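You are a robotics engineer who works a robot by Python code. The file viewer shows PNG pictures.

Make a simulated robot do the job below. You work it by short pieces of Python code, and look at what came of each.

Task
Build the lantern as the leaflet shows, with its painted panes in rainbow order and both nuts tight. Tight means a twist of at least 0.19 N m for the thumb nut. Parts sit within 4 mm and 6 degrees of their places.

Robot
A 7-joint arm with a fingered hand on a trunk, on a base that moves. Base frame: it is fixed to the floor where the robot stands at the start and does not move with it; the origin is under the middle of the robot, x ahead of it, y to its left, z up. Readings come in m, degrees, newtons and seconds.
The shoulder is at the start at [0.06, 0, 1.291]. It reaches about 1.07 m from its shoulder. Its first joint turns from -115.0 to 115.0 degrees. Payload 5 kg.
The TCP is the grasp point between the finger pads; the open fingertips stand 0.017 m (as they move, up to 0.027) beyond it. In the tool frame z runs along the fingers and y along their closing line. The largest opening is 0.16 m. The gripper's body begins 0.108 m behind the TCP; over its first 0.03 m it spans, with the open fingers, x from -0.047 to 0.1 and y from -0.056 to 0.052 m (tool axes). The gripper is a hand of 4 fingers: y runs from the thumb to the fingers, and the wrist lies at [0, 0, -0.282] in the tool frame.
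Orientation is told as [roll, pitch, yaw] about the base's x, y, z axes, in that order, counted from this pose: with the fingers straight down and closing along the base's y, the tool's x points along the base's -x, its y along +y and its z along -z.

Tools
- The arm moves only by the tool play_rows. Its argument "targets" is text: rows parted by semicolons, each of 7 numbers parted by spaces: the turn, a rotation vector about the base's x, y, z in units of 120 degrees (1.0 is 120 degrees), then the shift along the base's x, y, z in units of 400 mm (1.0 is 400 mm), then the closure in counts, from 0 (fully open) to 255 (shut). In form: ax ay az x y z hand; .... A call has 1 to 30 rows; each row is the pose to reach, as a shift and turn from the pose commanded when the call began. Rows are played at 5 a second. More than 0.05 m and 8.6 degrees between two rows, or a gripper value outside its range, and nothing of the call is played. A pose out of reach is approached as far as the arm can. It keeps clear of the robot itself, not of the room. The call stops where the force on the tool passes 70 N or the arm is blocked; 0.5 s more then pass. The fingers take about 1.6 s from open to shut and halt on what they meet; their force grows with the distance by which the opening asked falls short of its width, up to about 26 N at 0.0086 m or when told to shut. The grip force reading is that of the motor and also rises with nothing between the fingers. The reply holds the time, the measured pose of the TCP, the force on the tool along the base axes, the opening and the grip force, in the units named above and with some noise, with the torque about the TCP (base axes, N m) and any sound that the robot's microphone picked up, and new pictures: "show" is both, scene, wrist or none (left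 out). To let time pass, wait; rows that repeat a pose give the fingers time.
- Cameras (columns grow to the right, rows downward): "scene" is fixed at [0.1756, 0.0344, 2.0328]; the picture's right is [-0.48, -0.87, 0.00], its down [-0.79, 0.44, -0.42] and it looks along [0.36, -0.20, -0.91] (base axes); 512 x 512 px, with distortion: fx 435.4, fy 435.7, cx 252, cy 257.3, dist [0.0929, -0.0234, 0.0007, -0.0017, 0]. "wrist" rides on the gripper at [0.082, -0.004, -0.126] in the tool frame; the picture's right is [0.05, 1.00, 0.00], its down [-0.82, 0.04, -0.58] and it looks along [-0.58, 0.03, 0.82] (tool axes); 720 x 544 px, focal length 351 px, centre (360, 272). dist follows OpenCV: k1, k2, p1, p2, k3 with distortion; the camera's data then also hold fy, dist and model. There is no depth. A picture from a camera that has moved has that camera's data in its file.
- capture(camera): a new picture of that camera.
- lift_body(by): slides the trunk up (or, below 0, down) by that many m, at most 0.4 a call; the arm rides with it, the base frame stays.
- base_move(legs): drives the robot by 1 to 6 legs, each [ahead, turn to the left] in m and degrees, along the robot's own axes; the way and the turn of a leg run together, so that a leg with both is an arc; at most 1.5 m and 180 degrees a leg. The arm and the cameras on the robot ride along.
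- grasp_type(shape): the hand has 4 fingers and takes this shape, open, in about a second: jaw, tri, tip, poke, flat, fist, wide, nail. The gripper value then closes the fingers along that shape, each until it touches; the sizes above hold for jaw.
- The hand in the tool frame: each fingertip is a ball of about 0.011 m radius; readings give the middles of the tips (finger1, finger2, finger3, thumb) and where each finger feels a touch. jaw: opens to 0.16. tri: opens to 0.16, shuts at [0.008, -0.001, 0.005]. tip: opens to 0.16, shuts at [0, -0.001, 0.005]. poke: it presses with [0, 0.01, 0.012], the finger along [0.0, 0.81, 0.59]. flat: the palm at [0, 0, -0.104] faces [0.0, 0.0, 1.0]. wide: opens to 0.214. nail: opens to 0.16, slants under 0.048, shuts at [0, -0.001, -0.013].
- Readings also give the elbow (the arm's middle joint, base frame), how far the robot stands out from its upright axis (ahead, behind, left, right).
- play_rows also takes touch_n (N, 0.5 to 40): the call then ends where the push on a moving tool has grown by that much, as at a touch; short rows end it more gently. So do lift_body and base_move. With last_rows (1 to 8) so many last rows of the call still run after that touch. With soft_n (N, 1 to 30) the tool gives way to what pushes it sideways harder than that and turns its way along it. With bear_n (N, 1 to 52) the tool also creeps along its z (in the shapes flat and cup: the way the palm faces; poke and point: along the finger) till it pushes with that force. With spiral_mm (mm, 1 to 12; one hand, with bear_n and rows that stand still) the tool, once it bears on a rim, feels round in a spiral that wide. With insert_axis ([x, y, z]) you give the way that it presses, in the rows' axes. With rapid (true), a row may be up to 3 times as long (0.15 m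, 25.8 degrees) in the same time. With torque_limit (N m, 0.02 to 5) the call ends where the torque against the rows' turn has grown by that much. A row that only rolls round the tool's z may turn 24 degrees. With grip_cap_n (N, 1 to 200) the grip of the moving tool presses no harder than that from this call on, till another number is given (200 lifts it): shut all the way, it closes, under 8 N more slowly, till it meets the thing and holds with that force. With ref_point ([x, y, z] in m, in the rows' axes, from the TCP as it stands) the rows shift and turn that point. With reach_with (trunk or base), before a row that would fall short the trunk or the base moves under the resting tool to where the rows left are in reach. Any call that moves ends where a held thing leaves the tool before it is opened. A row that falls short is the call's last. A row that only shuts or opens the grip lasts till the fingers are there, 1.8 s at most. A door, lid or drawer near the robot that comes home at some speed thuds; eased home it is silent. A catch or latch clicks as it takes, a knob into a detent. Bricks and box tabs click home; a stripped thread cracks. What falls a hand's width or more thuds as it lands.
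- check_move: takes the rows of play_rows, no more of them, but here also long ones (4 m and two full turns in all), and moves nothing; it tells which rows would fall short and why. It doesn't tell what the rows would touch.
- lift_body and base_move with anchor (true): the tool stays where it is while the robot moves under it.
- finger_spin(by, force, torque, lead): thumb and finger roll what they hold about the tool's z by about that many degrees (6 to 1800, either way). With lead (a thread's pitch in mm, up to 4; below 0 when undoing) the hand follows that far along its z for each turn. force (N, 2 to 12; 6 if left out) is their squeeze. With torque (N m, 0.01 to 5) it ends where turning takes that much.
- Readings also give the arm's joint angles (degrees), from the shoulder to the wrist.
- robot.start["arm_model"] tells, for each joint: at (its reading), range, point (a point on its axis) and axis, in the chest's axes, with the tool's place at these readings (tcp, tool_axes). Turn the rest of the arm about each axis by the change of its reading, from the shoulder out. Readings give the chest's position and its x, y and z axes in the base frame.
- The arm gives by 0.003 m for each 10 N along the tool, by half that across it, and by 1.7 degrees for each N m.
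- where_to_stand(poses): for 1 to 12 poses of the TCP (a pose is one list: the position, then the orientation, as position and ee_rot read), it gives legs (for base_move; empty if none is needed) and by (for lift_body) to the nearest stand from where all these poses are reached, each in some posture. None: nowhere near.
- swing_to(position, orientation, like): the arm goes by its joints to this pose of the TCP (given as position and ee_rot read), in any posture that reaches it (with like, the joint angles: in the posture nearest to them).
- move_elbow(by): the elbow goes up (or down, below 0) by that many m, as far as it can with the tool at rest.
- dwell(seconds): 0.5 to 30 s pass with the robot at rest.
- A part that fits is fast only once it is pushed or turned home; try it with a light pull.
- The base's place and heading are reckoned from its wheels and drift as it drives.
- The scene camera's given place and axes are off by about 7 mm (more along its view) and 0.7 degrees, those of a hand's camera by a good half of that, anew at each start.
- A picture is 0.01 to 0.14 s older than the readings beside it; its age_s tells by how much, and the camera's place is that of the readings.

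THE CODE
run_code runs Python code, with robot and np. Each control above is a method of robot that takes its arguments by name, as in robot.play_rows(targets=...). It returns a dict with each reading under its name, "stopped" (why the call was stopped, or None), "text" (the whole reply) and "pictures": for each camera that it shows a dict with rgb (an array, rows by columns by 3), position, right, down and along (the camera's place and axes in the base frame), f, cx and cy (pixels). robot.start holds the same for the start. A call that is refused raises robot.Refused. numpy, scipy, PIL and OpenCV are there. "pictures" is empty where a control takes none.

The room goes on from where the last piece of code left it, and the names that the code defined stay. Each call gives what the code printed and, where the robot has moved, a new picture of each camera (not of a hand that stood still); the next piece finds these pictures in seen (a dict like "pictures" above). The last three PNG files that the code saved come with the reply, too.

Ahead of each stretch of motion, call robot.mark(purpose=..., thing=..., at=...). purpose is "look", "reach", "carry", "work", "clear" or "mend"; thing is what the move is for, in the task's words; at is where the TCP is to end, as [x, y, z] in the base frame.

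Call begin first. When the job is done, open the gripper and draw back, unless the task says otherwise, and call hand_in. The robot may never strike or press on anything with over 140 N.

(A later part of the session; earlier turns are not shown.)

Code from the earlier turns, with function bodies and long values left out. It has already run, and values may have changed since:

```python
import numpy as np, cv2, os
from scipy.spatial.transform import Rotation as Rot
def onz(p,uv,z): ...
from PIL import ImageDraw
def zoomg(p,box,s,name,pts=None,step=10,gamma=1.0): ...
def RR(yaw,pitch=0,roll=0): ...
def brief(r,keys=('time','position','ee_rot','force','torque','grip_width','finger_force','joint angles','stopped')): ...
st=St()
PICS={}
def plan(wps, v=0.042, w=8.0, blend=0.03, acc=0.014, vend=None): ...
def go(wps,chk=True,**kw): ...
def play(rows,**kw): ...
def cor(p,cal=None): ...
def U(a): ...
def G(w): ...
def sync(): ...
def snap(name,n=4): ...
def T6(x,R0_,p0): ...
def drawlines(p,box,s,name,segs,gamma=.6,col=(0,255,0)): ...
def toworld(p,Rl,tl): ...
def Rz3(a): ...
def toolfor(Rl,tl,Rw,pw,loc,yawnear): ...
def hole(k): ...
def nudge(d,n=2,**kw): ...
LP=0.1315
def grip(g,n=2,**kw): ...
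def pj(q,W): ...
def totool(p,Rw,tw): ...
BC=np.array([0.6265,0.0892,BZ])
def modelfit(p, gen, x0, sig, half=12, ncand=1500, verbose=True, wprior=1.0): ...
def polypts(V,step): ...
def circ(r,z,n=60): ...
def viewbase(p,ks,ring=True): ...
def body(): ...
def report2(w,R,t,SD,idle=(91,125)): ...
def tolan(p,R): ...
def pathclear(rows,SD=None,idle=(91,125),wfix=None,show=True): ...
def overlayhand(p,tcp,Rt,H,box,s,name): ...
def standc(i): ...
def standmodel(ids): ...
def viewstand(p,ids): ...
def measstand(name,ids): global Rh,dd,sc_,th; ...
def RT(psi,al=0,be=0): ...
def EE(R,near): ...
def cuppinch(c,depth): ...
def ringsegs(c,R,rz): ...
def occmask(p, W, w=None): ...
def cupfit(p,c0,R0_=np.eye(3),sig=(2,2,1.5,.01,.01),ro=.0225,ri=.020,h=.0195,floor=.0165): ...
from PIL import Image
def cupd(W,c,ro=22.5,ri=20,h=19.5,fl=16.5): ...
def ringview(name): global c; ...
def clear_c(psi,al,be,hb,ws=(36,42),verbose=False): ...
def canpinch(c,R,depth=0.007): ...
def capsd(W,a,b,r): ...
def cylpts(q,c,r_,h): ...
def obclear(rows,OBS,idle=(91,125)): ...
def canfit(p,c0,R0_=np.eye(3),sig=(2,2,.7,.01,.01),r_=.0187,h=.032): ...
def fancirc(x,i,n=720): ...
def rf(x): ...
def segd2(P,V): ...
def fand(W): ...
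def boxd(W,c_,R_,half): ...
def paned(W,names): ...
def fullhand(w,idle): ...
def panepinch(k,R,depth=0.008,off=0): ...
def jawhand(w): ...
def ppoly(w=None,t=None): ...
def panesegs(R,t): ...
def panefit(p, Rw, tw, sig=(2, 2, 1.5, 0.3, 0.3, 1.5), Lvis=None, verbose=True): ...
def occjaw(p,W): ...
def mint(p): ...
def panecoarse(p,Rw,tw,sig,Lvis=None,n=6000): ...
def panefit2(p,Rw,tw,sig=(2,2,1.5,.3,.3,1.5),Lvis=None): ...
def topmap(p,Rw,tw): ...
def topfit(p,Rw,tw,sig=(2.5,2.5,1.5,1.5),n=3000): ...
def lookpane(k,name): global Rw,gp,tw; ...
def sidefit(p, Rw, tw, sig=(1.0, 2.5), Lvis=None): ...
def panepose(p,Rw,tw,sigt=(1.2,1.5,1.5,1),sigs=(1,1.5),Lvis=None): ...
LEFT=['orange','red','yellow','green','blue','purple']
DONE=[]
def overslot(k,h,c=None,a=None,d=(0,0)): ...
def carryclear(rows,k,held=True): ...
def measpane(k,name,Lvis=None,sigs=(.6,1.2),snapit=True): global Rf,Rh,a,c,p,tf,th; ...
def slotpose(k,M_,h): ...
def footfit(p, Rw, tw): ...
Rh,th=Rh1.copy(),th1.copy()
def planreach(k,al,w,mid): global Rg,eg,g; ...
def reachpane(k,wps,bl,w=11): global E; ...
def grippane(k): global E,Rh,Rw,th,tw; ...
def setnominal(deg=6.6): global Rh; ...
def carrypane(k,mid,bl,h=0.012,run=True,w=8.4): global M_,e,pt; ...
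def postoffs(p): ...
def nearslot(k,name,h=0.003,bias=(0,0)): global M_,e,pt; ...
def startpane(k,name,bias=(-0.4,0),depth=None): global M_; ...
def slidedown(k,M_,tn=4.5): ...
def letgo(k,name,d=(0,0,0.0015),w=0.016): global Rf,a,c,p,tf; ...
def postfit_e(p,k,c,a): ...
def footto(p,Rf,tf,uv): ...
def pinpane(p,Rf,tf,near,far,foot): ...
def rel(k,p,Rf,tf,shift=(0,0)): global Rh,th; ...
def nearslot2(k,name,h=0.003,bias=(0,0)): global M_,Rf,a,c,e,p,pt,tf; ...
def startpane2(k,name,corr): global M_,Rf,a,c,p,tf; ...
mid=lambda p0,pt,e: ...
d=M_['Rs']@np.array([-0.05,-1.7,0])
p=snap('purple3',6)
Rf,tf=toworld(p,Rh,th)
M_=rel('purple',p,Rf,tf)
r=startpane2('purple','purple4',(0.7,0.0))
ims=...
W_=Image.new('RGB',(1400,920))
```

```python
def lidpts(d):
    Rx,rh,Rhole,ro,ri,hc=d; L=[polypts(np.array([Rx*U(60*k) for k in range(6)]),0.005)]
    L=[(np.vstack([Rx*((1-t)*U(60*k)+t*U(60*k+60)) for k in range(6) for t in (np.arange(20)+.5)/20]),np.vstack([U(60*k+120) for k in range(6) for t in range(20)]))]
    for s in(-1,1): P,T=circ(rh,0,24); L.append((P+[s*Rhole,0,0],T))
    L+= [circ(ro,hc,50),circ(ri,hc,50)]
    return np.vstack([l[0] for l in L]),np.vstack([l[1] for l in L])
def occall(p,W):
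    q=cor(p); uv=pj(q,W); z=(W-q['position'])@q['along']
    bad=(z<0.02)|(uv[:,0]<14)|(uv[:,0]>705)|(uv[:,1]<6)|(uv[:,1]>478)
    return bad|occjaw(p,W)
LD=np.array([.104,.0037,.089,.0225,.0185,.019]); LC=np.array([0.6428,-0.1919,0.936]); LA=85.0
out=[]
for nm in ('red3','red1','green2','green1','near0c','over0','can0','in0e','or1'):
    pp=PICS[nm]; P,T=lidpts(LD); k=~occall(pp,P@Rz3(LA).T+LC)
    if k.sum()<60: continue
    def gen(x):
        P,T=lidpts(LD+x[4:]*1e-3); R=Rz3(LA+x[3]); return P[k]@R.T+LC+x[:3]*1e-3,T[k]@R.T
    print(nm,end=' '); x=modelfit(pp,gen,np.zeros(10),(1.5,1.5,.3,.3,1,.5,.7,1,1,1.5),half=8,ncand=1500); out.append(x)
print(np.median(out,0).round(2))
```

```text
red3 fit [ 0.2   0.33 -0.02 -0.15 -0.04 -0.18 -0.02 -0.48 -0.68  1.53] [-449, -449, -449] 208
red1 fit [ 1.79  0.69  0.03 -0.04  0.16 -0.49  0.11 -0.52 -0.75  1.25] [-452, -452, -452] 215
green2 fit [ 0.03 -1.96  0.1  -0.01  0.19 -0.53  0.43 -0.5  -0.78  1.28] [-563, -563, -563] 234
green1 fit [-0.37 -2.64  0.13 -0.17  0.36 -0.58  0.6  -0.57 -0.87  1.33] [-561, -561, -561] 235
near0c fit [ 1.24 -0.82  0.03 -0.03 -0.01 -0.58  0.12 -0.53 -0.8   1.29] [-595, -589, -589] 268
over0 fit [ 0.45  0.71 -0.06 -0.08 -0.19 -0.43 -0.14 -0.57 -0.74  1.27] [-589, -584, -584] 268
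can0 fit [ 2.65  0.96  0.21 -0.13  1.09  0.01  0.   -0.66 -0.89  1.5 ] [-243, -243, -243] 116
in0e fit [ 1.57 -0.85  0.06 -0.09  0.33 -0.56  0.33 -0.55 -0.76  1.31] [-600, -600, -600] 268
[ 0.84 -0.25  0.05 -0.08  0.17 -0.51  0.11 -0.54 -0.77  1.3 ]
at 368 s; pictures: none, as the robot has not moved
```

```python
LD=np.array([.1042,.0033,.0891,.022,.0177,.0203]); LC=LC+[0.0008,-0.0003,0]; LA=84.92
Rg=RT(289,-2,0); eg=EE(Rg,289); g=LC+[0,0,0.0215]-Rg@np.array([0,-0.001,0])
wps=[(st.p+[-0.004,0.004,.09],None,G(.02)),([0.595,-0.04,1.19],(295,0,5),G(.045)),(g+[0,0.01,.13],eg,G(.062)),(g+[0,0,.026],eg,G(.062))]; bl=[.03,.05,.06]
rows,_=plan(wps,blend=bl,acc=0.010); o=carryclear(rows,'none',False); assert o.min()>10
robot.mark(purpose='reach',thing='lid',at=list(g))
r=go(wps,blend=bl,acc=0.010); sync(); brief(r)
def lidsegs(R,t):
    H_=np.array([LD[0]*U(60*k) for k in range(7)]); S=[H_]+[ringsegs(np.array([s*LD[2],0,0]),np.eye(3),[(LD[1],0)])[0] for s in(-1,1)]+ringsegs(np.zeros(3),np.eye(3),[(LD[3],LD[5]),(LD[4],LD[5])])
    return [s@R.T+t for s in S]
def lidfit(p,R0_,t0,sig=(2,2,1.5,.05,.05,.5)):
    P,T=lidpts(LD); k=~occall(p,P@R0_.T+t0); P,T=P[k],T[k]
    def gen(x): R,t=T6(x,R0_,t0); return P@R.T+t,T@R.T
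    x=modelfit(p,gen,np.zeros(6),sig,half=14,ncand=2000); return T6(x,R0_,t0)
p=snap('lid0',5); Rl_,tl_=lidfit(p,Rz3(LA),LC); print(tl_,(st.R.T@(tl_-st.p)*1e3).round(1))
drawlines(p,(0,0,720,500),1.6,'a.png',lidsegs(Rl_,tl_),gamma=.8)
```

```text
fan    [99, 99, 99, 99, 99, 99, 99, 99, 99, 99, 99, 99, 99, 99, 99]
panes  [99, 99, 99, 99, 99, 99, 99, 99, 99, 99, 99, 99, 99, 99, 99]
posts  [14, 25, 45, 74, 98, 99, 99, 99, 99, 99, 99, 99, 99, 99, 99]
rods   [25, 25, 26, 27, 28, 37, 41, 56, 84, 99, 99, 99, 99, 99, 99]
{'time': 371.0, 'position': [0.642, -0.1924, 0.9825], 'ee_rot': [1.8, -0.1, -70.9], 'force': [0.0, -0.8, 0.4], 'torque': [-0.01, 0.0, 0.01], 'grip_width': 0.0613, 'finger_force': 0.1, 'joint angles': [26.7, 46.5, 41.9, 110.7, -60.0, 46.5, -0.1], 'stopped': None}
fit [ 0.49  1.81  1.34 -0.   -0.02  0.11] [-445, -445, -445] 214
[ 0.6418 -0.1916  0.9373] [ 1.3 -1.2 44.8]
at 371 s; pictures: scene, wrist, a.png
```

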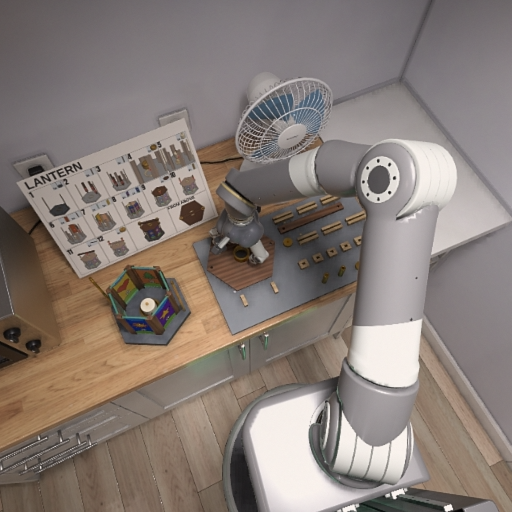

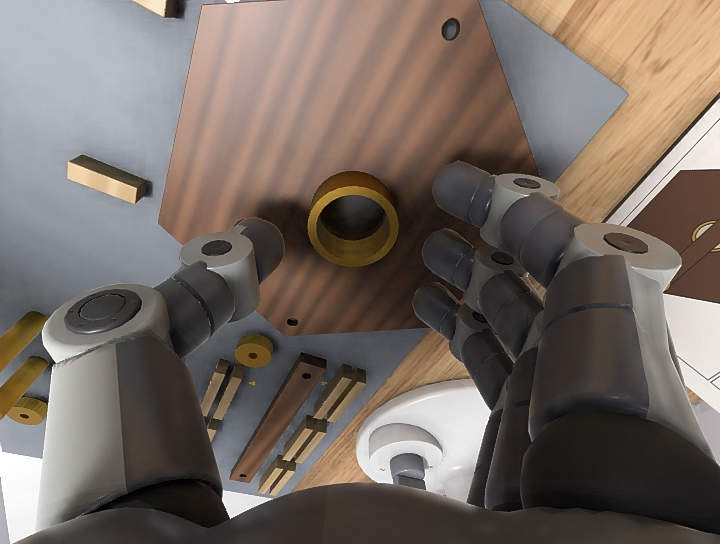

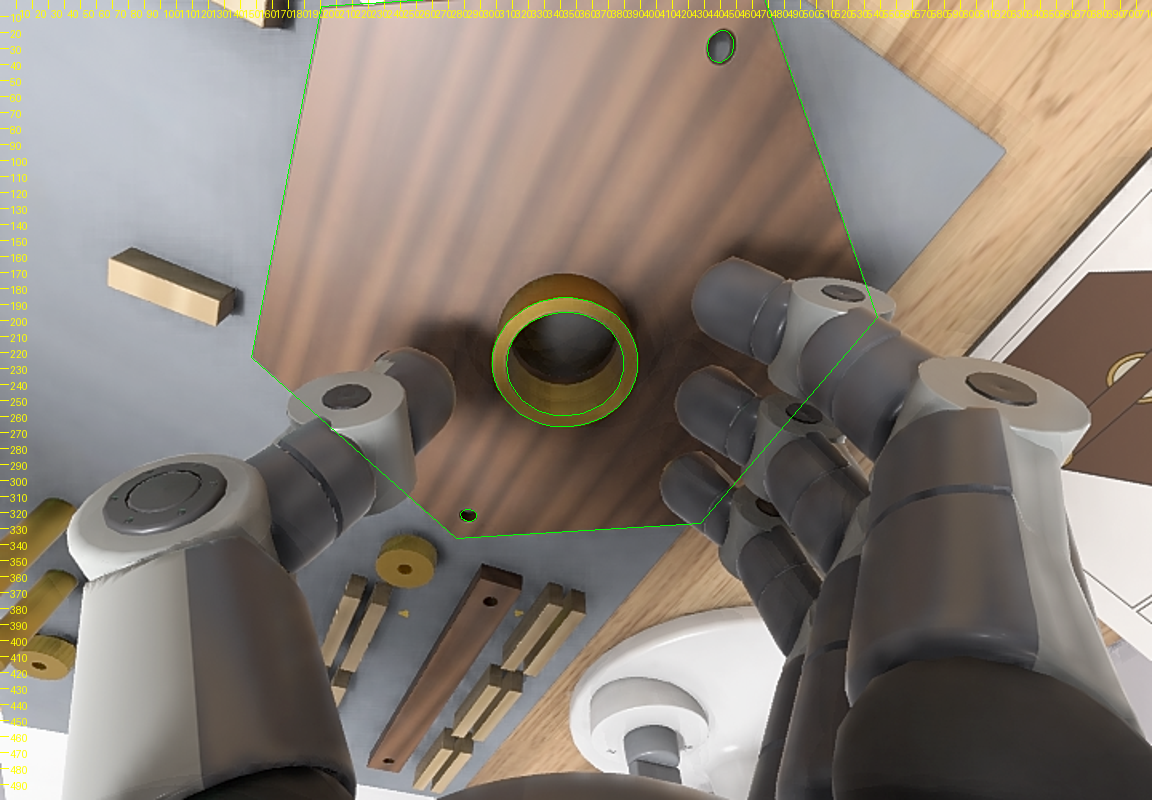

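```python
Rk=st.R.copy(); gp=tl_-Rk@np.array([-0.0003,-0.0008,0.0215])
r=go([(gp,EE(Rk,st.yaw),G(.054))],acc=0.005,v=0.008,chk=False,touch_n=3); sync(); brief(r); print(r.get('touch'),(st.p-gp)*1e3)
p=snap('lid1',4); Rl_,tl_=lidfit(p,Rl_,tl_); print((st.R.T@(tl_-st.p)*1e3).round(1))
```

```text
{'time': 372.5, 'position': [0.6431, -0.1879, 0.9602], 'ee_rot': [1.8, -0.2, -70.9], 'force': [0.2, -0.3, 0.1], 'torque': [-0.01, 0.01, 0.01], 'grip_width': 0.0533, 'finger_force': 0.0, 'joint angles': [24.8, 48.5, 39.8, 110.5, -61.3, 44.2, 2.5], 'stopped': None}
None [1.9286 1.0679 1.4776]
fit [-0.9  -1.55 -1.19 -0.01  0.01 -0.07] [-457, -457, -457] 219
[-2.1 -2.  24.1]
at 373 s; pictures: scene, wrist
```

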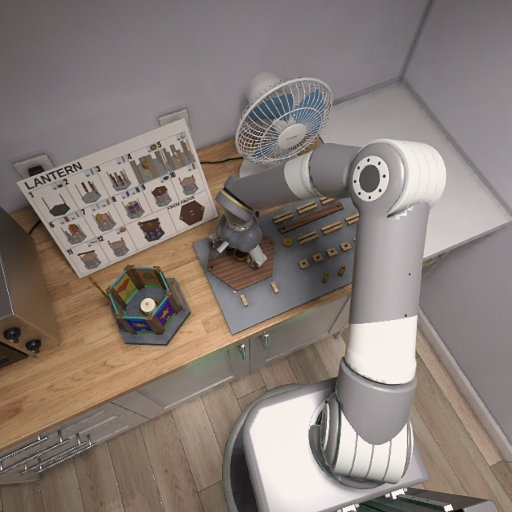

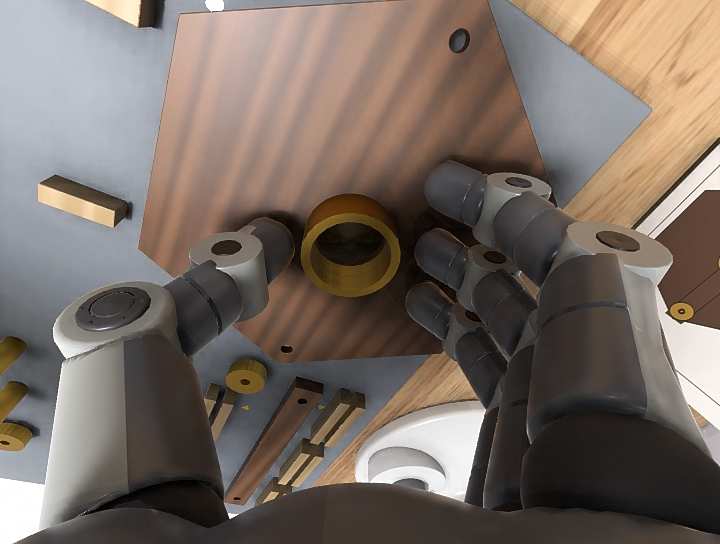

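```python
gp=tl_-st.R@np.array([-0.0005,-0.0012,0.0208]); Rk=st.R.copy()
r=play([(gp+[0,0,.001],Rk,G(.05)),(gp,Rk,G(.048))],touch_n=3); sync(); print(r['stopped'],r.get('touch'),r['force'])
r=grip(255,3,grip_cap_n=20)
p=snap('lid2',4); Rl_,tl_=lidfit(p,Rl_,tl_); Rlh,tlh=totool(p,Rl_,tl_); print((tlh*1e3).round(1))
```

```text
stopped in row 2: the force on the tool changed by as much as was asked; the commanded pose now lies on the row's line, as far along as the tool got [None, [-0.0004, 0.0231, 0.005], None, [-0.0002, -0.0165, 0.0031]] [-1.1, 0.1, 0.5]
t 375.7 w 0.024 F 6.3 touch [None, None, [-0.0211, 0.0107, 0.0064], [0.004, -0.028, 0.0152]] tips [[0.0295, 0.0099, 0.0057], [-0.0007, 0.0346, 0.0058], [-0.03, 0.011, 0.0077], [0.0005, -0.0292, 0.0035]] force [0.6, 0.4, 0.7] None
fit [ 2.09 -3.19  0.78  0.01 -0.03 -0.12] [-347, -347, -347] 204
[-0.6  3.  23.3]
at 376 s; pictures: scene, wrist
```

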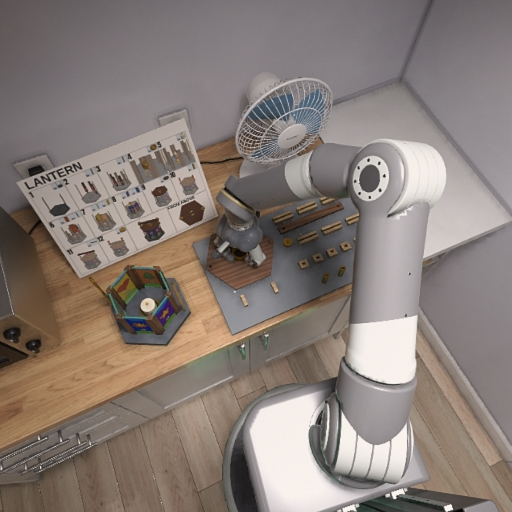

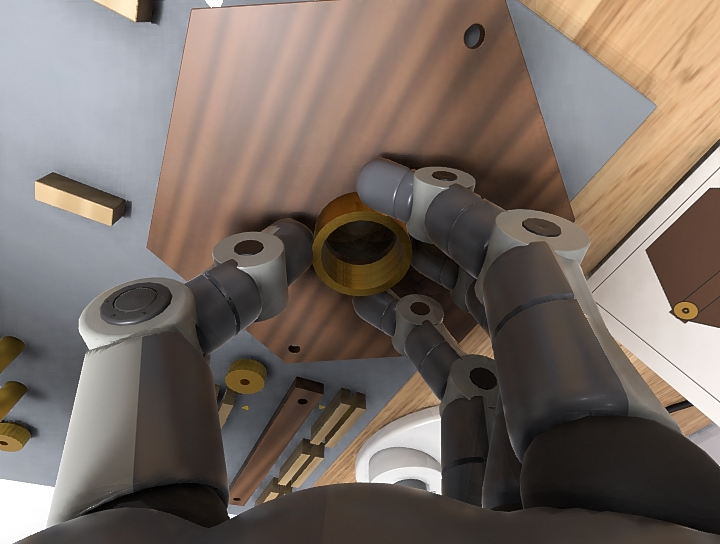

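```python
print(r['text'])
p=snap('lid2',6); Rl_,tl_=lidfit(p,Rl_,tl_,(2,2,3,2,2,.7)); Rlh,tlh=totool(p,Rl_,tl_); print((tlh*1e3).round(1),tl_,Rl_[:,2])
drawlines(p,(0,0,720,500),1.6,'a.png',lidsegs(Rl_,tl_),gamma=.8); zoomg(p,(230,140,490,360),4,'b.png',gamma=.55)
```

```text
time: 375.7
position: [0.6444, -0.1898, 0.9582]
ee_rot: [1.8, -0.2, -70.9]
force: [0.6, 0.4, 0.7]
mean force: [0.06, -0.1, 0.94]
torque: [-0.01, 0.06, 0.01]
grip_width: 0.024
finger_force: 6.3
shape: jaw
fingertips: [[0.0295, 0.0099, 0.0057], [-0.0007, 0.0346, 0.0058], [-0.03, 0.011, 0.0077], [0.0005, -0.0292, 0.0035]]
touch: [-, -, [-0.0211, 0.0107, 0.0064], [0.004, -0.028, 0.0152]]
joint angles: [24.8, 48.6, 39.7, 110.4, -61.3, 44.1, 2.3]
elbow: [0.3896, -0.3098, 1.5272]
joints allow a turn about the tool's z of: [280.0, -180.0]
trunk travel left (down, up): [-0.904, 0.086]
robot x, y, heading: [0.074, -0.1222, -13.4]
stands out: [0.646, 0.302, 0.345, 0.345]
chest position: [0.073, -0.1237, 1.2944]
chest axes: [[0.973, -0.2308, -0.0001], [0.2308, 0.973, 0.0], [0.0001, 0.0, 1.0]]
fit [ 0.19  0.17  0.36 -0.   -0.09  0.18] [-399, -399, -399] 203
[-0.3  2.9 22.9] [ 0.6465 -0.1906  0.9373] [-0.0003 -0.0022  1.    ]
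at 376 s; pictures: a.png, b.png
```

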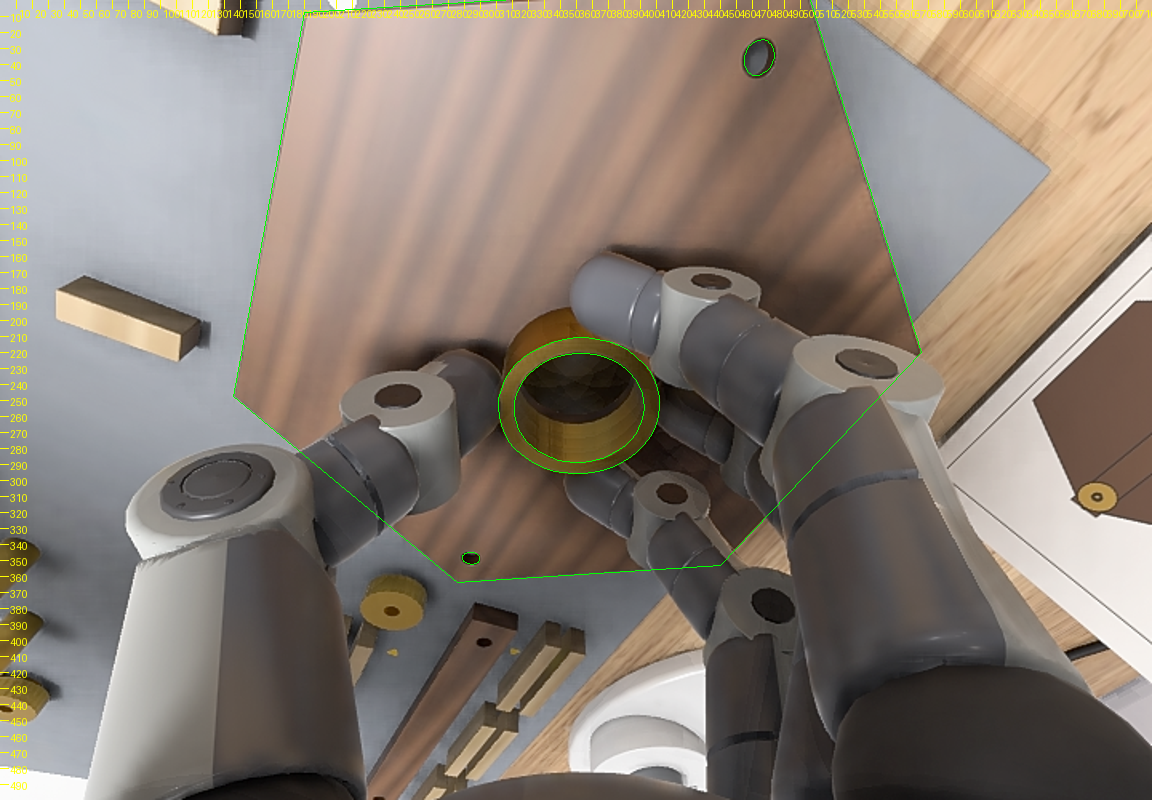

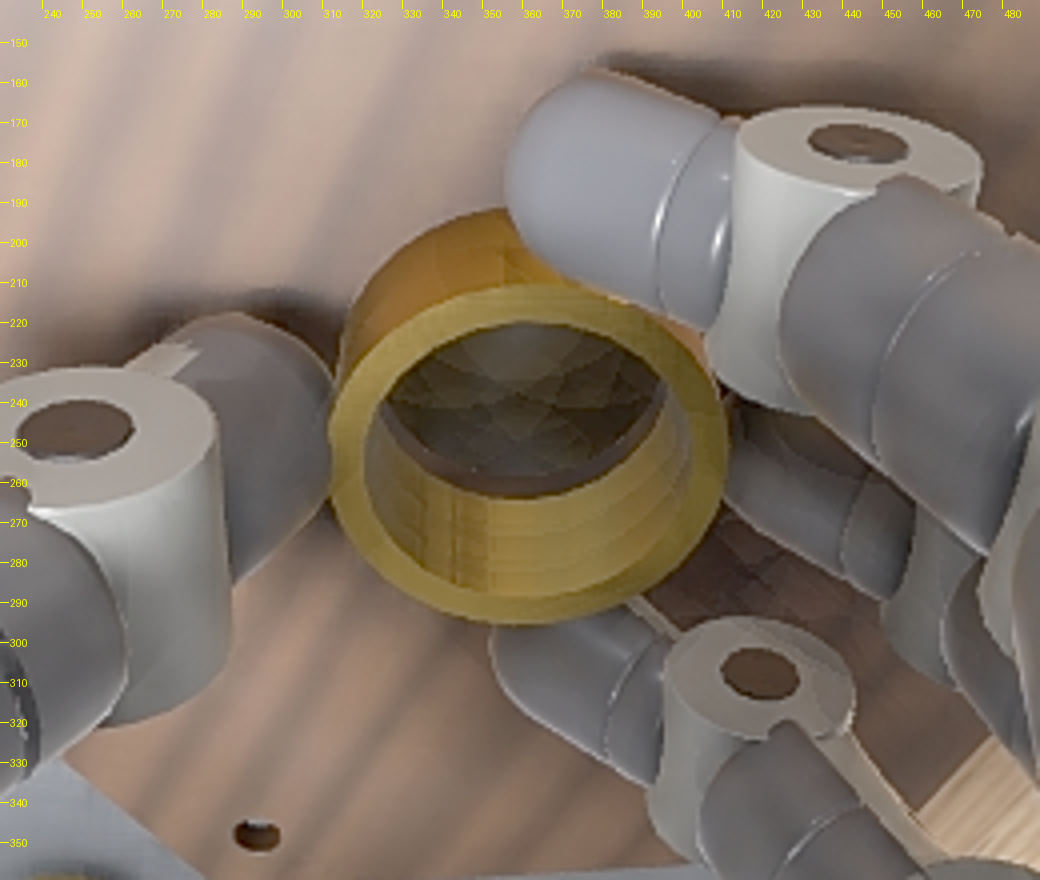

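```python
r=play([(st.p+[0,0,.0005],st.R,255)]*3,grip_cap_n=26); sync(); print(r['text'])
```

```text
time: 376.6
position: [0.6433, -0.1912, 0.9597]
ee_rot: [1.8, -0.3, -71.0]
force: [-0.1, -0.4, 0.6]
mean force: [-0.32, -0.05, 0.61]
torque: [0.03, -0.07, 0.03]
grip_width: 0.0199
finger_force: 18.4
shape: jaw
fingertips: [[0.0298, 0.0022, 0.0032], [0.0002, 0.0372, 0.005], [-0.0302, 0.0019, 0.0035], [0.0003, -0.0212, 0.0021]]
touch: [[0.0202, 0.0034, 0.0024], [0.0, 0.0287, 0.0054], [-0.0202, 0.0061, 0.0008], [-0.0003, -0.0117, 0.0041]]
joint angles: [25.0, 48.4, 39.7, 110.6, -61.3, 43.8, 2.4]
elbow: [0.3889, -0.3094, 1.5273]
joints allow a turn about the tool's z of: [280.0, -180.0]
trunk travel left (down, up): [-0.904, 0.086]
robot x, y, heading: [0.074, -0.1222, -13.4]
stands out: [0.644, 0.302, 0.345, 0.345]
chest position: [0.073, -0.1237, 1.2944]
chest axes: [[0.973, -0.2307, 0.0], [0.2307, 0.973, 0.0], [0.0, 0.0, 1.0]]
at 377 s; pictures: scene, wrist
```

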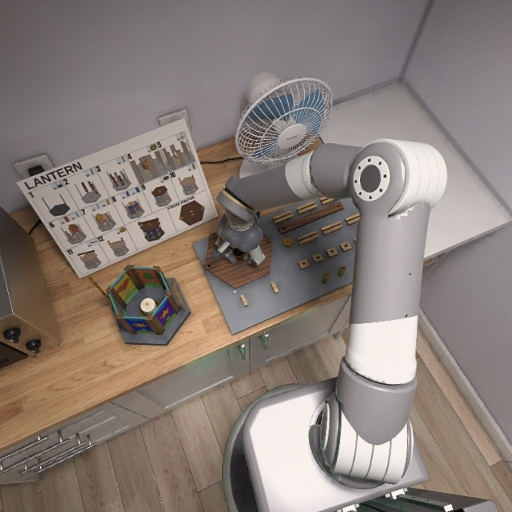

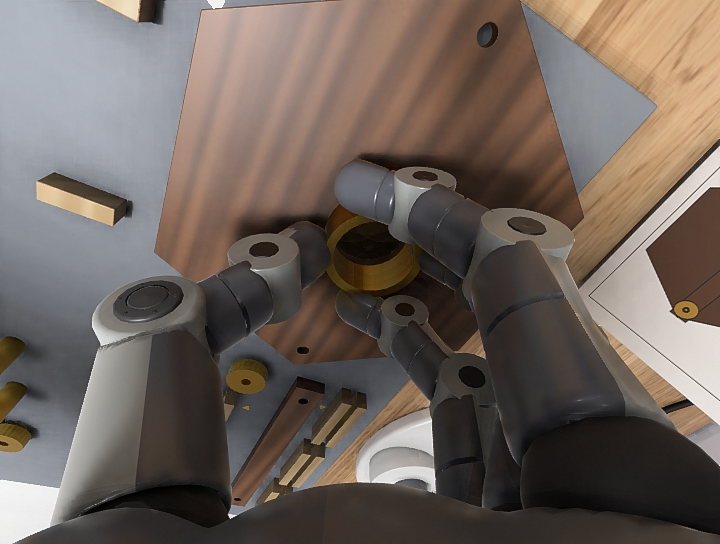

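```python
p=snap('lid3',4); Rl_,tl_=lidfit(p,*toworld(p,Rlh,tlh+[0,.005,0]),(2,2,2,1,1,.7)); Rlh,tlh=totool(p,Rl_,tl_); print((tlh*1e3).round(1),Rl_[:,2])
robot.mark(purpose='carry',thing='lid',at=list(st.p+[0,0,.008]))
p0=st.p.copy(); Rk=st.R.copy()
r=play([(p0+[0,0,z],Rk,255) for z in(.002,.005,.008)]); sync(); brief(r); print(r.get('touch'),r['fingertips'])
p=snap('lid4',4); Rl_,tl_=lidfit(p,*toworld(p,Rlh,tlh),(2,2,3,2,2,.7)); Rlh,tlh=totool(p,Rl_,tl_); print((tlh*1e3).round(1),tl_,Rl_[:,2])
zoomg(p,(230,140,490,360),4,'b.png',gamma=.55)
```

```text
fit [0.13 0.3  0.83 1.4  0.01 0.34] [-355, -355, -355] 186
[-0.1  7.7 22.1] [ 0.0208 -0.0061  0.9998]
{'time': 377.7, 'position': [0.6429, -0.1924, 0.9698], 'ee_rot': [1.7, -0.3, -70.9], 'force': [0.6, 0.3, -0.9], 'torque': [-0.01, 0.02, 0.0], 'grip_width': 0.0198, 'finger_force': 24.9, 'joint angles': [25.4, 47.6, 40.4, 110.7, -60.5, 44.8, 1.4], 'stopped': None}
[[0.0202, 0.0041, 0.0022], [-0.0006, 0.0287, 0.0063], [-0.0192, 0.0063, 0.0007], [0.0001, -0.0131, 0.0051]] [[0.0298, 0.0022, 0.0032], [0.0002, 0.0372, 0.005], [-0.0302, 0.0019, 0.0035], [0.0003, -0.0212, 0.0021]]
fit [-0.08  0.07 -0.19  0.37  0.64 -0.05] [-355, -355, -355] 186
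[-0.2  7.6 22.3] [ 0.6507 -0.1887  0.9481] [0.0313 0.0087 0.9995]
at 378 s; pictures: scene, wrist, b.png
```

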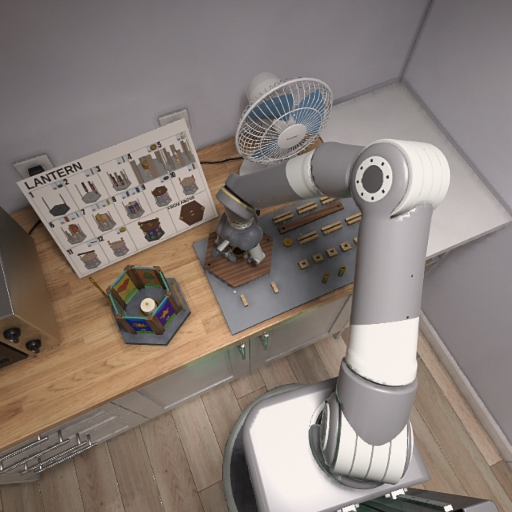

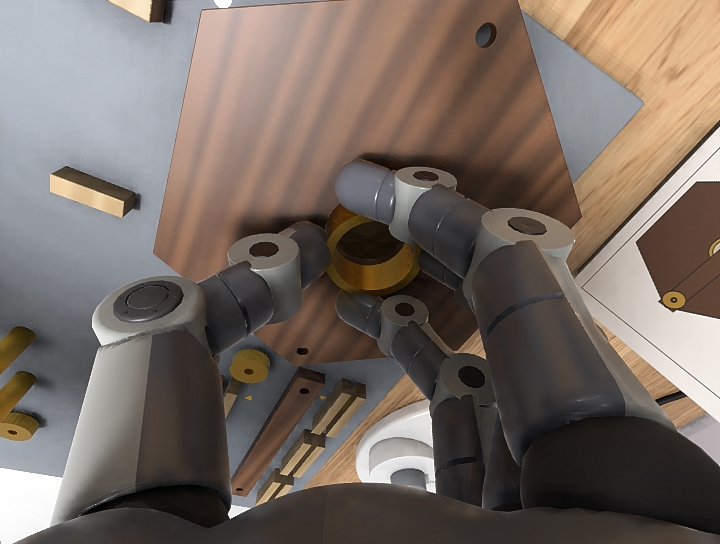

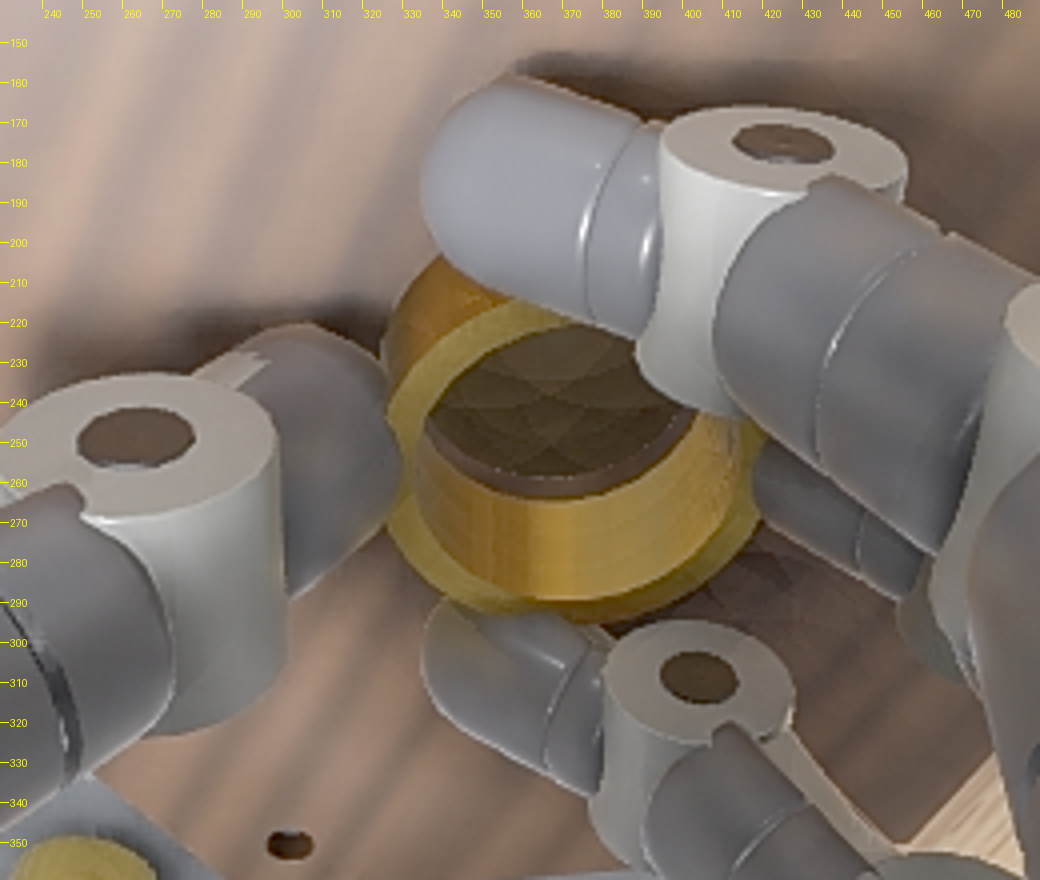

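```python
RT_={'L':np.array([0.6737,0.1647,1.135]),'R':np.array([0.5791,0.0136,1.135])}
tiles=[];info=[]
for nm in ('red1','red3','red4','green1','green4','yellow1','or1','purple1','cupE','can5','over0','near0c'):
    pp=PICS[nm]; q=cor(pp)
    for s in 'LR':
        X_=RT_[s][None]; uv=pj(q,X_)[0]
        if 14<uv[0]<705 and 14<uv[1]<470 and not occjaw(pp,X_)[0]:
            u=uv.round().astype(int); h=14 if np.linalg.norm(q['position']-X_)>0.11 else 28; box=(u[0]-h,u[1]-h,u[0]+h,u[1]+h)
            drawlines(pp,box,224/(2*h),'t.png',ringsegs(RT_[s],np.eye(3),[(.002,0),(.003,-.001)]),gamma=.8,col=(255,0,255)); im=Image.open('t.png').copy(); ImageDraw.Draw(im).text((4,210),nm+s,fill=(0,255,0)); tiles.append(im); info.append((nm,s,box))
W_=Image.new('RGB',(224*5,224*((len(tiles)+4)//5)))
for i,t in enumerate(tiles): W_.paste(t,(224*(i%5),224*(i//5)))
W_.save('a.png'); print(len(tiles))
```

```text
13
at 378 s; pictures: t.png, a.png
```

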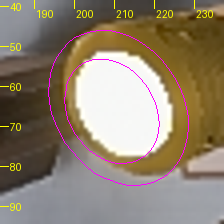

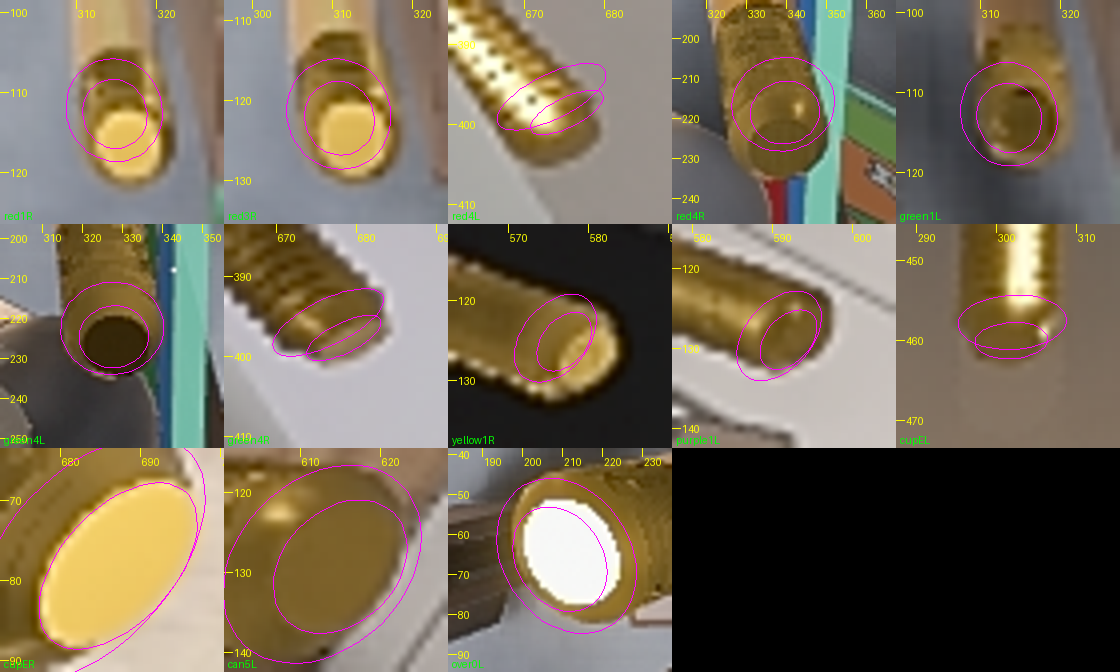

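```python
ZT=1.1355; BCn=BC+[0.0003,0,0]
pt,e=toolfor(Rlh,tlh,Rz3(58.0),np.r_[BCn[:2],ZT+0.008+0.010],[0,0,0],262); print(pt,e)
p0=st.p.copy(); wps=[(p0+[0,0.005,.10],None,255),([0.63,-0.13,1.21],(275,e[1],e[2]),255),(np.r_[pt[:2],1.21],e,255),(pt,e,255)]; bl=[.04,.05,.022]
rows,_=plan(wps,blend=bl,acc=0.009); print(len(rows),np.array([q_[0] for q_ in rows]).round(3))
def lidclear(rows):
    o=[]
    for pp,R,_ in rows:
        Rl,tl=R@Rlh,pp+R@tlh; W=np.array([RT_[s]-[0,0,z] for s in'LR' for z in np.arange(0,.2,.004)]+[hole(k)+[0,0,z] for k in range(6) for z in(LP,.1,.07)]); L_=(W-tl)@Rl
        dxy=np.max([L_[:,:2]@U(30+60*k)[:2] for k in range(6)],0)-.0903; dz=np.maximum(L_[:,2],-L_[:,2]-np.where(np.hypot(*L_[:,:2].T)<.075,.018,.008))
        o.append(round(float(np.hypot(np.maximum(dxy,0),np.maximum(dz,0)).min()*1e3)))
    print(o); return min(o)
assert lidclear(rows)>=9
robot.mark(purpose='carry',thing='lid',at=list(pt-[0,0,.087]))
r=go(wps,blend=bl,acc=0.009); sync(); brief(r); print(r.get('touch'),(st.p-pt)*1e3)
p=snap('lid5',6); Rl_,tl_=lidfit(p,*toworld(p,Rlh,tlh),(1.5,1.5,2,1.5,1.5,.7)); Rlh,tlh=totool(p,Rl_,tl_); print((tlh*1e3).round(1),tl_,Rot.from_matrix(Rl_@Rz3(-58)).as_rotvec(degrees=True))
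u=pj(cor(p),tl_+Rl_@[LD[2],0,0]).round().astype(int); box=(u[0]-25,max(u[1]-25,0),u[0]+25,u[1]+25); zoomg(p,box,14,'b.png',gamma=.6)
drawlines(p,box,14,'a.png',lidsegs(Rl_,tl_)[1:3]+ringsegs(RT_['L'],np.eye(3),[(.002,0),(.0028,-.001)]),col=(255,0,255))
```

```text
[0.618  0.0908 1.1753] [261.6848  -0.485    3.5302]
16 [[ 0.643 -0.191  0.977]
 [ 0.643 -0.19   0.993]
 [ 0.643 -0.189  1.017]
 [ 0.643 -0.186  1.05 ]
 [ 0.641 -0.177  1.09 ]
 [ 0.637 -0.163  1.128]
 [ 0.634 -0.148  1.166]
 [ 0.631 -0.123  1.198]
 [ 0.628 -0.085  1.21 ]
 [ 0.625 -0.044  1.21 ]
 [ 0.623 -0.004  1.21 ]
 [ 0.621  0.037  1.21 ]
 [ 0.619  0.07   1.21 ]
 [ 0.618  0.089  1.198]
 [ 0.618  0.091  1.182]
 [ 0.618  0.091  1.175]]
[109, 103, 98, 96, 91, 91, 81, 65, 48, 45, 35, 35, 35, 33, 17, 10]
{'time': 381.4, 'position': [0.618, 0.0932, 1.1719], 'ee_rot': [3.6, 0.0, -98.2], 'force': [-0.4, 0.8, -1.6], 'torque': [0.04, 0.01, 0.0], 'grip_width': 0.0164, 'finger_force': 26.4, 'joint angles': [0.6, 30.2, 51.9, 102.8, -49.5, 68.7, 39.1], 'stopped': None}
[[0.0199, 0.0044, 0.0011], [-0.0002, 0.0302, 0.0059], [-0.0201, 0.0056, 0.0023], [0.0003, -0.0111, 0.0042]] [ 0.4686  1.9416 -2.6498]
fit [ 0.22 -1.19 -0.22  0.17  0.47  0.19] [-397, -397, -397] 184
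[-0.4  8.7 22.6] [0.6284 0.0908 1.1506] [0.015  0.3528 0.2977]
at 381 s; pictures: scene, wrist, b.png, a.png
```

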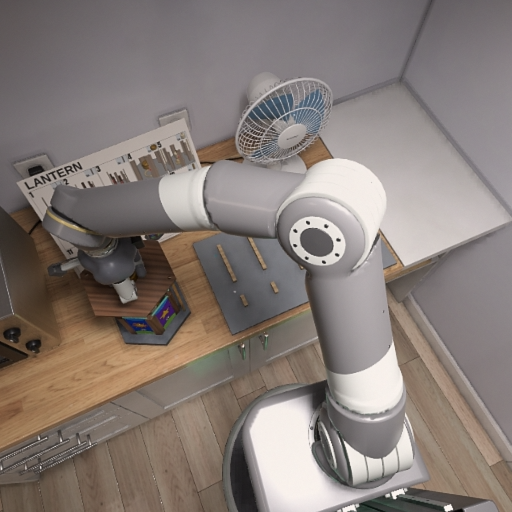

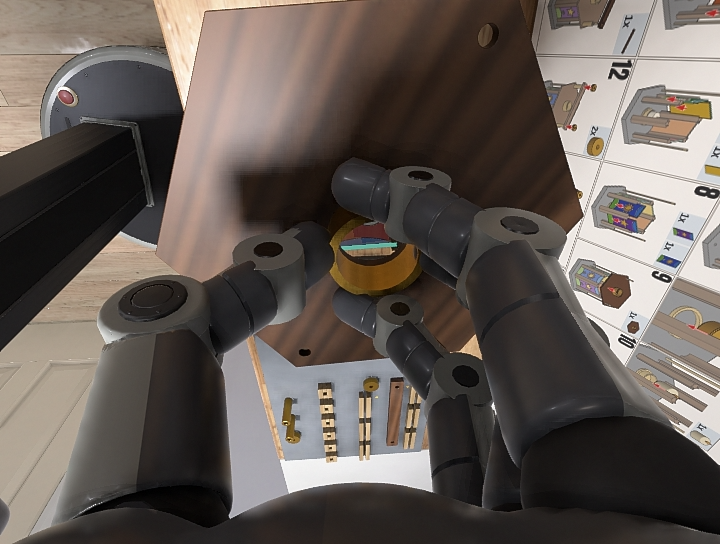

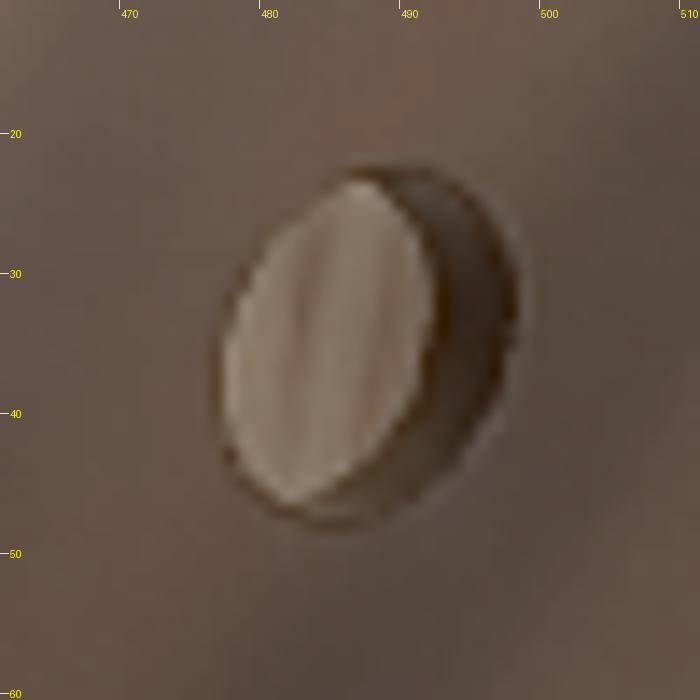

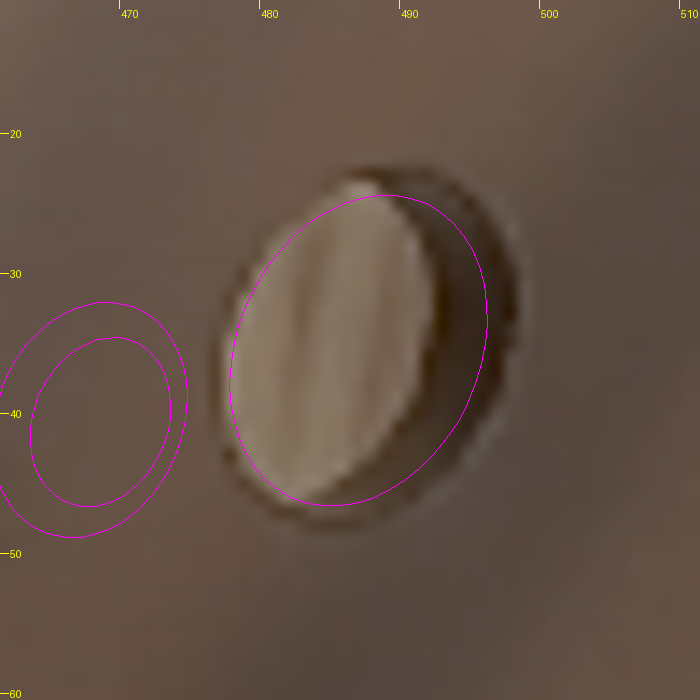

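```python
LD[1]=.0038
def lidview(name):
    global p,Rl_,tl_,Rlh,tlh,box
    p=snap(name,6); Rl_,tl_=lidfit(p,*toworld(p,Rlh,tlh),(1,1,1.5,1,1,.5)); Rlh,tlh=totool(p,Rl_,tl_); print('in hand',(tlh*1e3).round(1),'lid',tl_,'rot',Rot.from_matrix(Rl_@Rz3(-58)).as_rotvec(degrees=True))
    u=pj(cor(p),tl_+Rl_@[LD[2],0,0]).round().astype(int); box=(u[0]-25,max(u[1]-25,0),u[0]+25,u[1]+25); zoomg(p,box,14,'b.png',gamma=.6)
    drawlines(p,box,14,'a.png',lidsegs(Rl_,tl_)[1:3]+ringsegs(RT_['L'],np.eye(3),[(.002,0),(.0028,-.001)]),col=(255,0,255))
pt,e=toolfor(Rlh,tlh,Rz3(58.0),np.r_[BCn[:2],ZT+0.006+0.003],[0,0,0],262); print((pt-st.p)*1e3)
r=go([(pt,e,255)],acc=0.005,chk=False); sync(); brief(r); print(r.get('touch'))
lidview('lid6')
```

```text
[-1.738  -1.5815 -6.1898]
{'time': 382.0, 'position': [0.6164, 0.0914, 1.1665], 'ee_rot': [4.0, -0.3, -98.7], 'force': [-0.8, 0.5, -1.5], 'torque': [-0.03, 0.01, -0.03], 'grip_width': 0.0164, 'finger_force': 26.2, 'joint angles': [0.5, 30.0, 51.5, 103.9, -49.7, 67.4, 40.7], 'stopped': None}
[[0.0202, 0.0032, 0.0009], [0.0005, 0.0297, 0.0062], [-0.0201, 0.0051, 0.0016], [0.0004, -0.0104, 0.0046]]
fit [ 0.05 -0.01  0.08 -0.05 -0.03 -0.09] [-406, -406, -406] 182
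in hand [-0.4  8.8 22.5] lid [0.6261 0.0872 1.1459] rot [-0.3146 -0.1246 -0.3165]
at 382 s; pictures: scene, wrist, b.png, a.png
```

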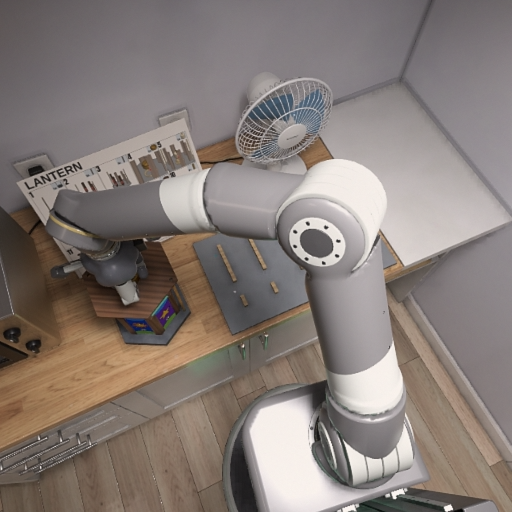

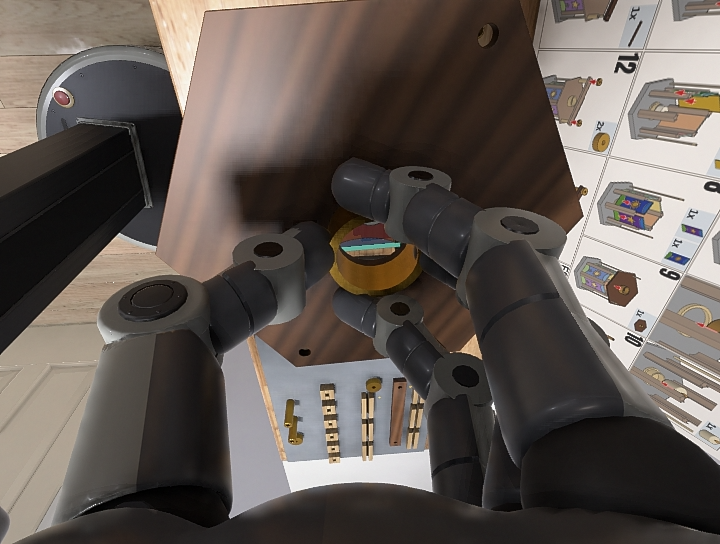

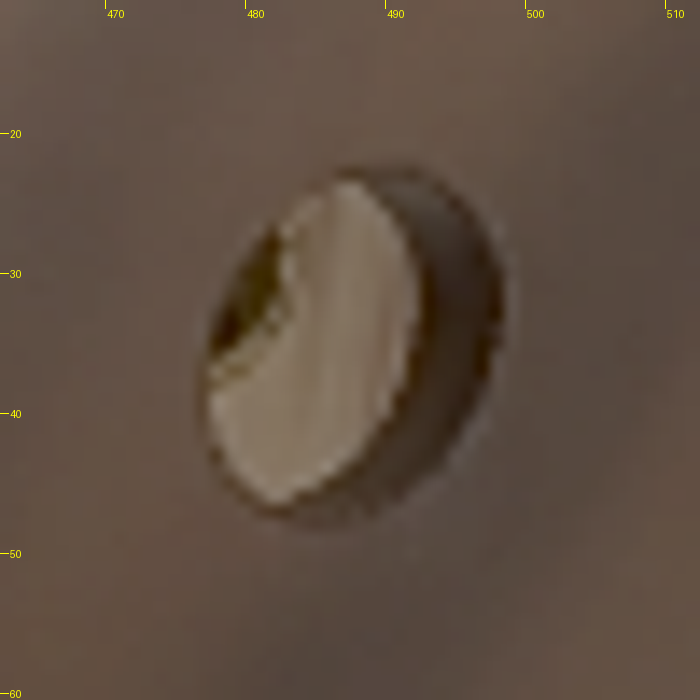

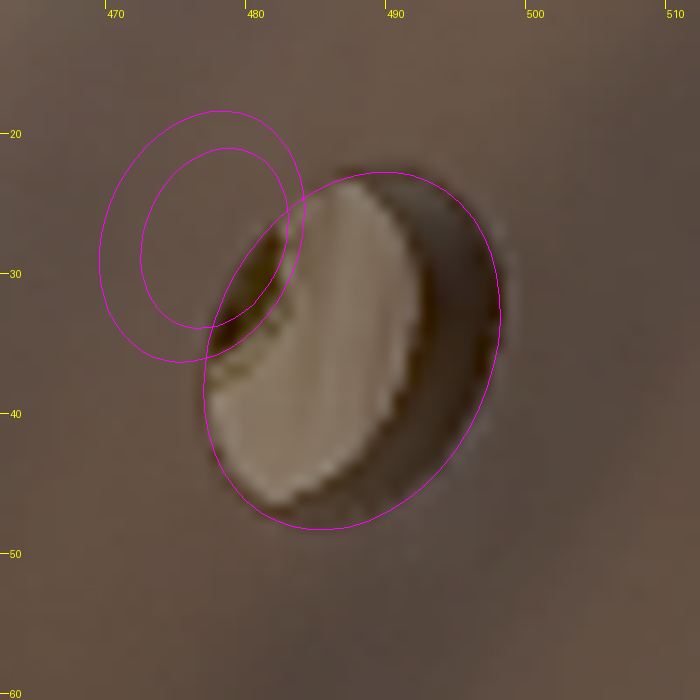

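```python
def lidoff(uv):
    q=cor(p); rl=onz(q,uv,ZT); rr_=rl-0.1782*U(58.0); hl=tl_+Rl_@[LD[2],0,0]; hr=tl_-Rl_@[LD[2],0,0]
    print('rod seen',rl,'hole-rod L',((hl-rl)*1e3).round(1),'R',((hr-rr_)*1e3).round(1)); return (rl+rr_)/2
cc_=lidoff((477.5,29.7))
pt,e=toolfor(Rlh,tlh,Rz3(58.0),np.r_[cc_[:2],ZT+0.006+0.002],[0,0,0],262); print((pt-st.p)*1e3,e)
r=play([(pt,RR(*e),255)]*2); sync(); brief(r)
lidview('lid7')
```

```text
rod seen [0.6735 0.1641 1.1355] hole-rod L [ 0.3 -1.6 10.1] R [-0.5 -1.1 10.7]
[ 0.1449  1.1817 -2.3288] [261.5806  -0.128    3.8148]
{'time': 382.6, 'position': [0.6151, 0.092, 1.1655], 'ee_rot': [3.8, 0.3, -98.2], 'force': [-0.5, -0.5, -1.0], 'torque': [0.02, 0.01, 0.05], 'grip_width': 0.016, 'finger_force': 26.4, 'joint angles': [1.0, 30.2, 51.9, 104.1, -49.2, 66.8, 40.1], 'stopped': None}
fit [0. 0. 0. 0. 0. 0.] [-405, -405, -404] 182
in hand [-0.4  8.8 22.5] lid [0.6258 0.0893 1.1436] rot [0.5083 0.0854 0.2225]
at 383 s; pictures: scene, wrist, b.png, a.png
```

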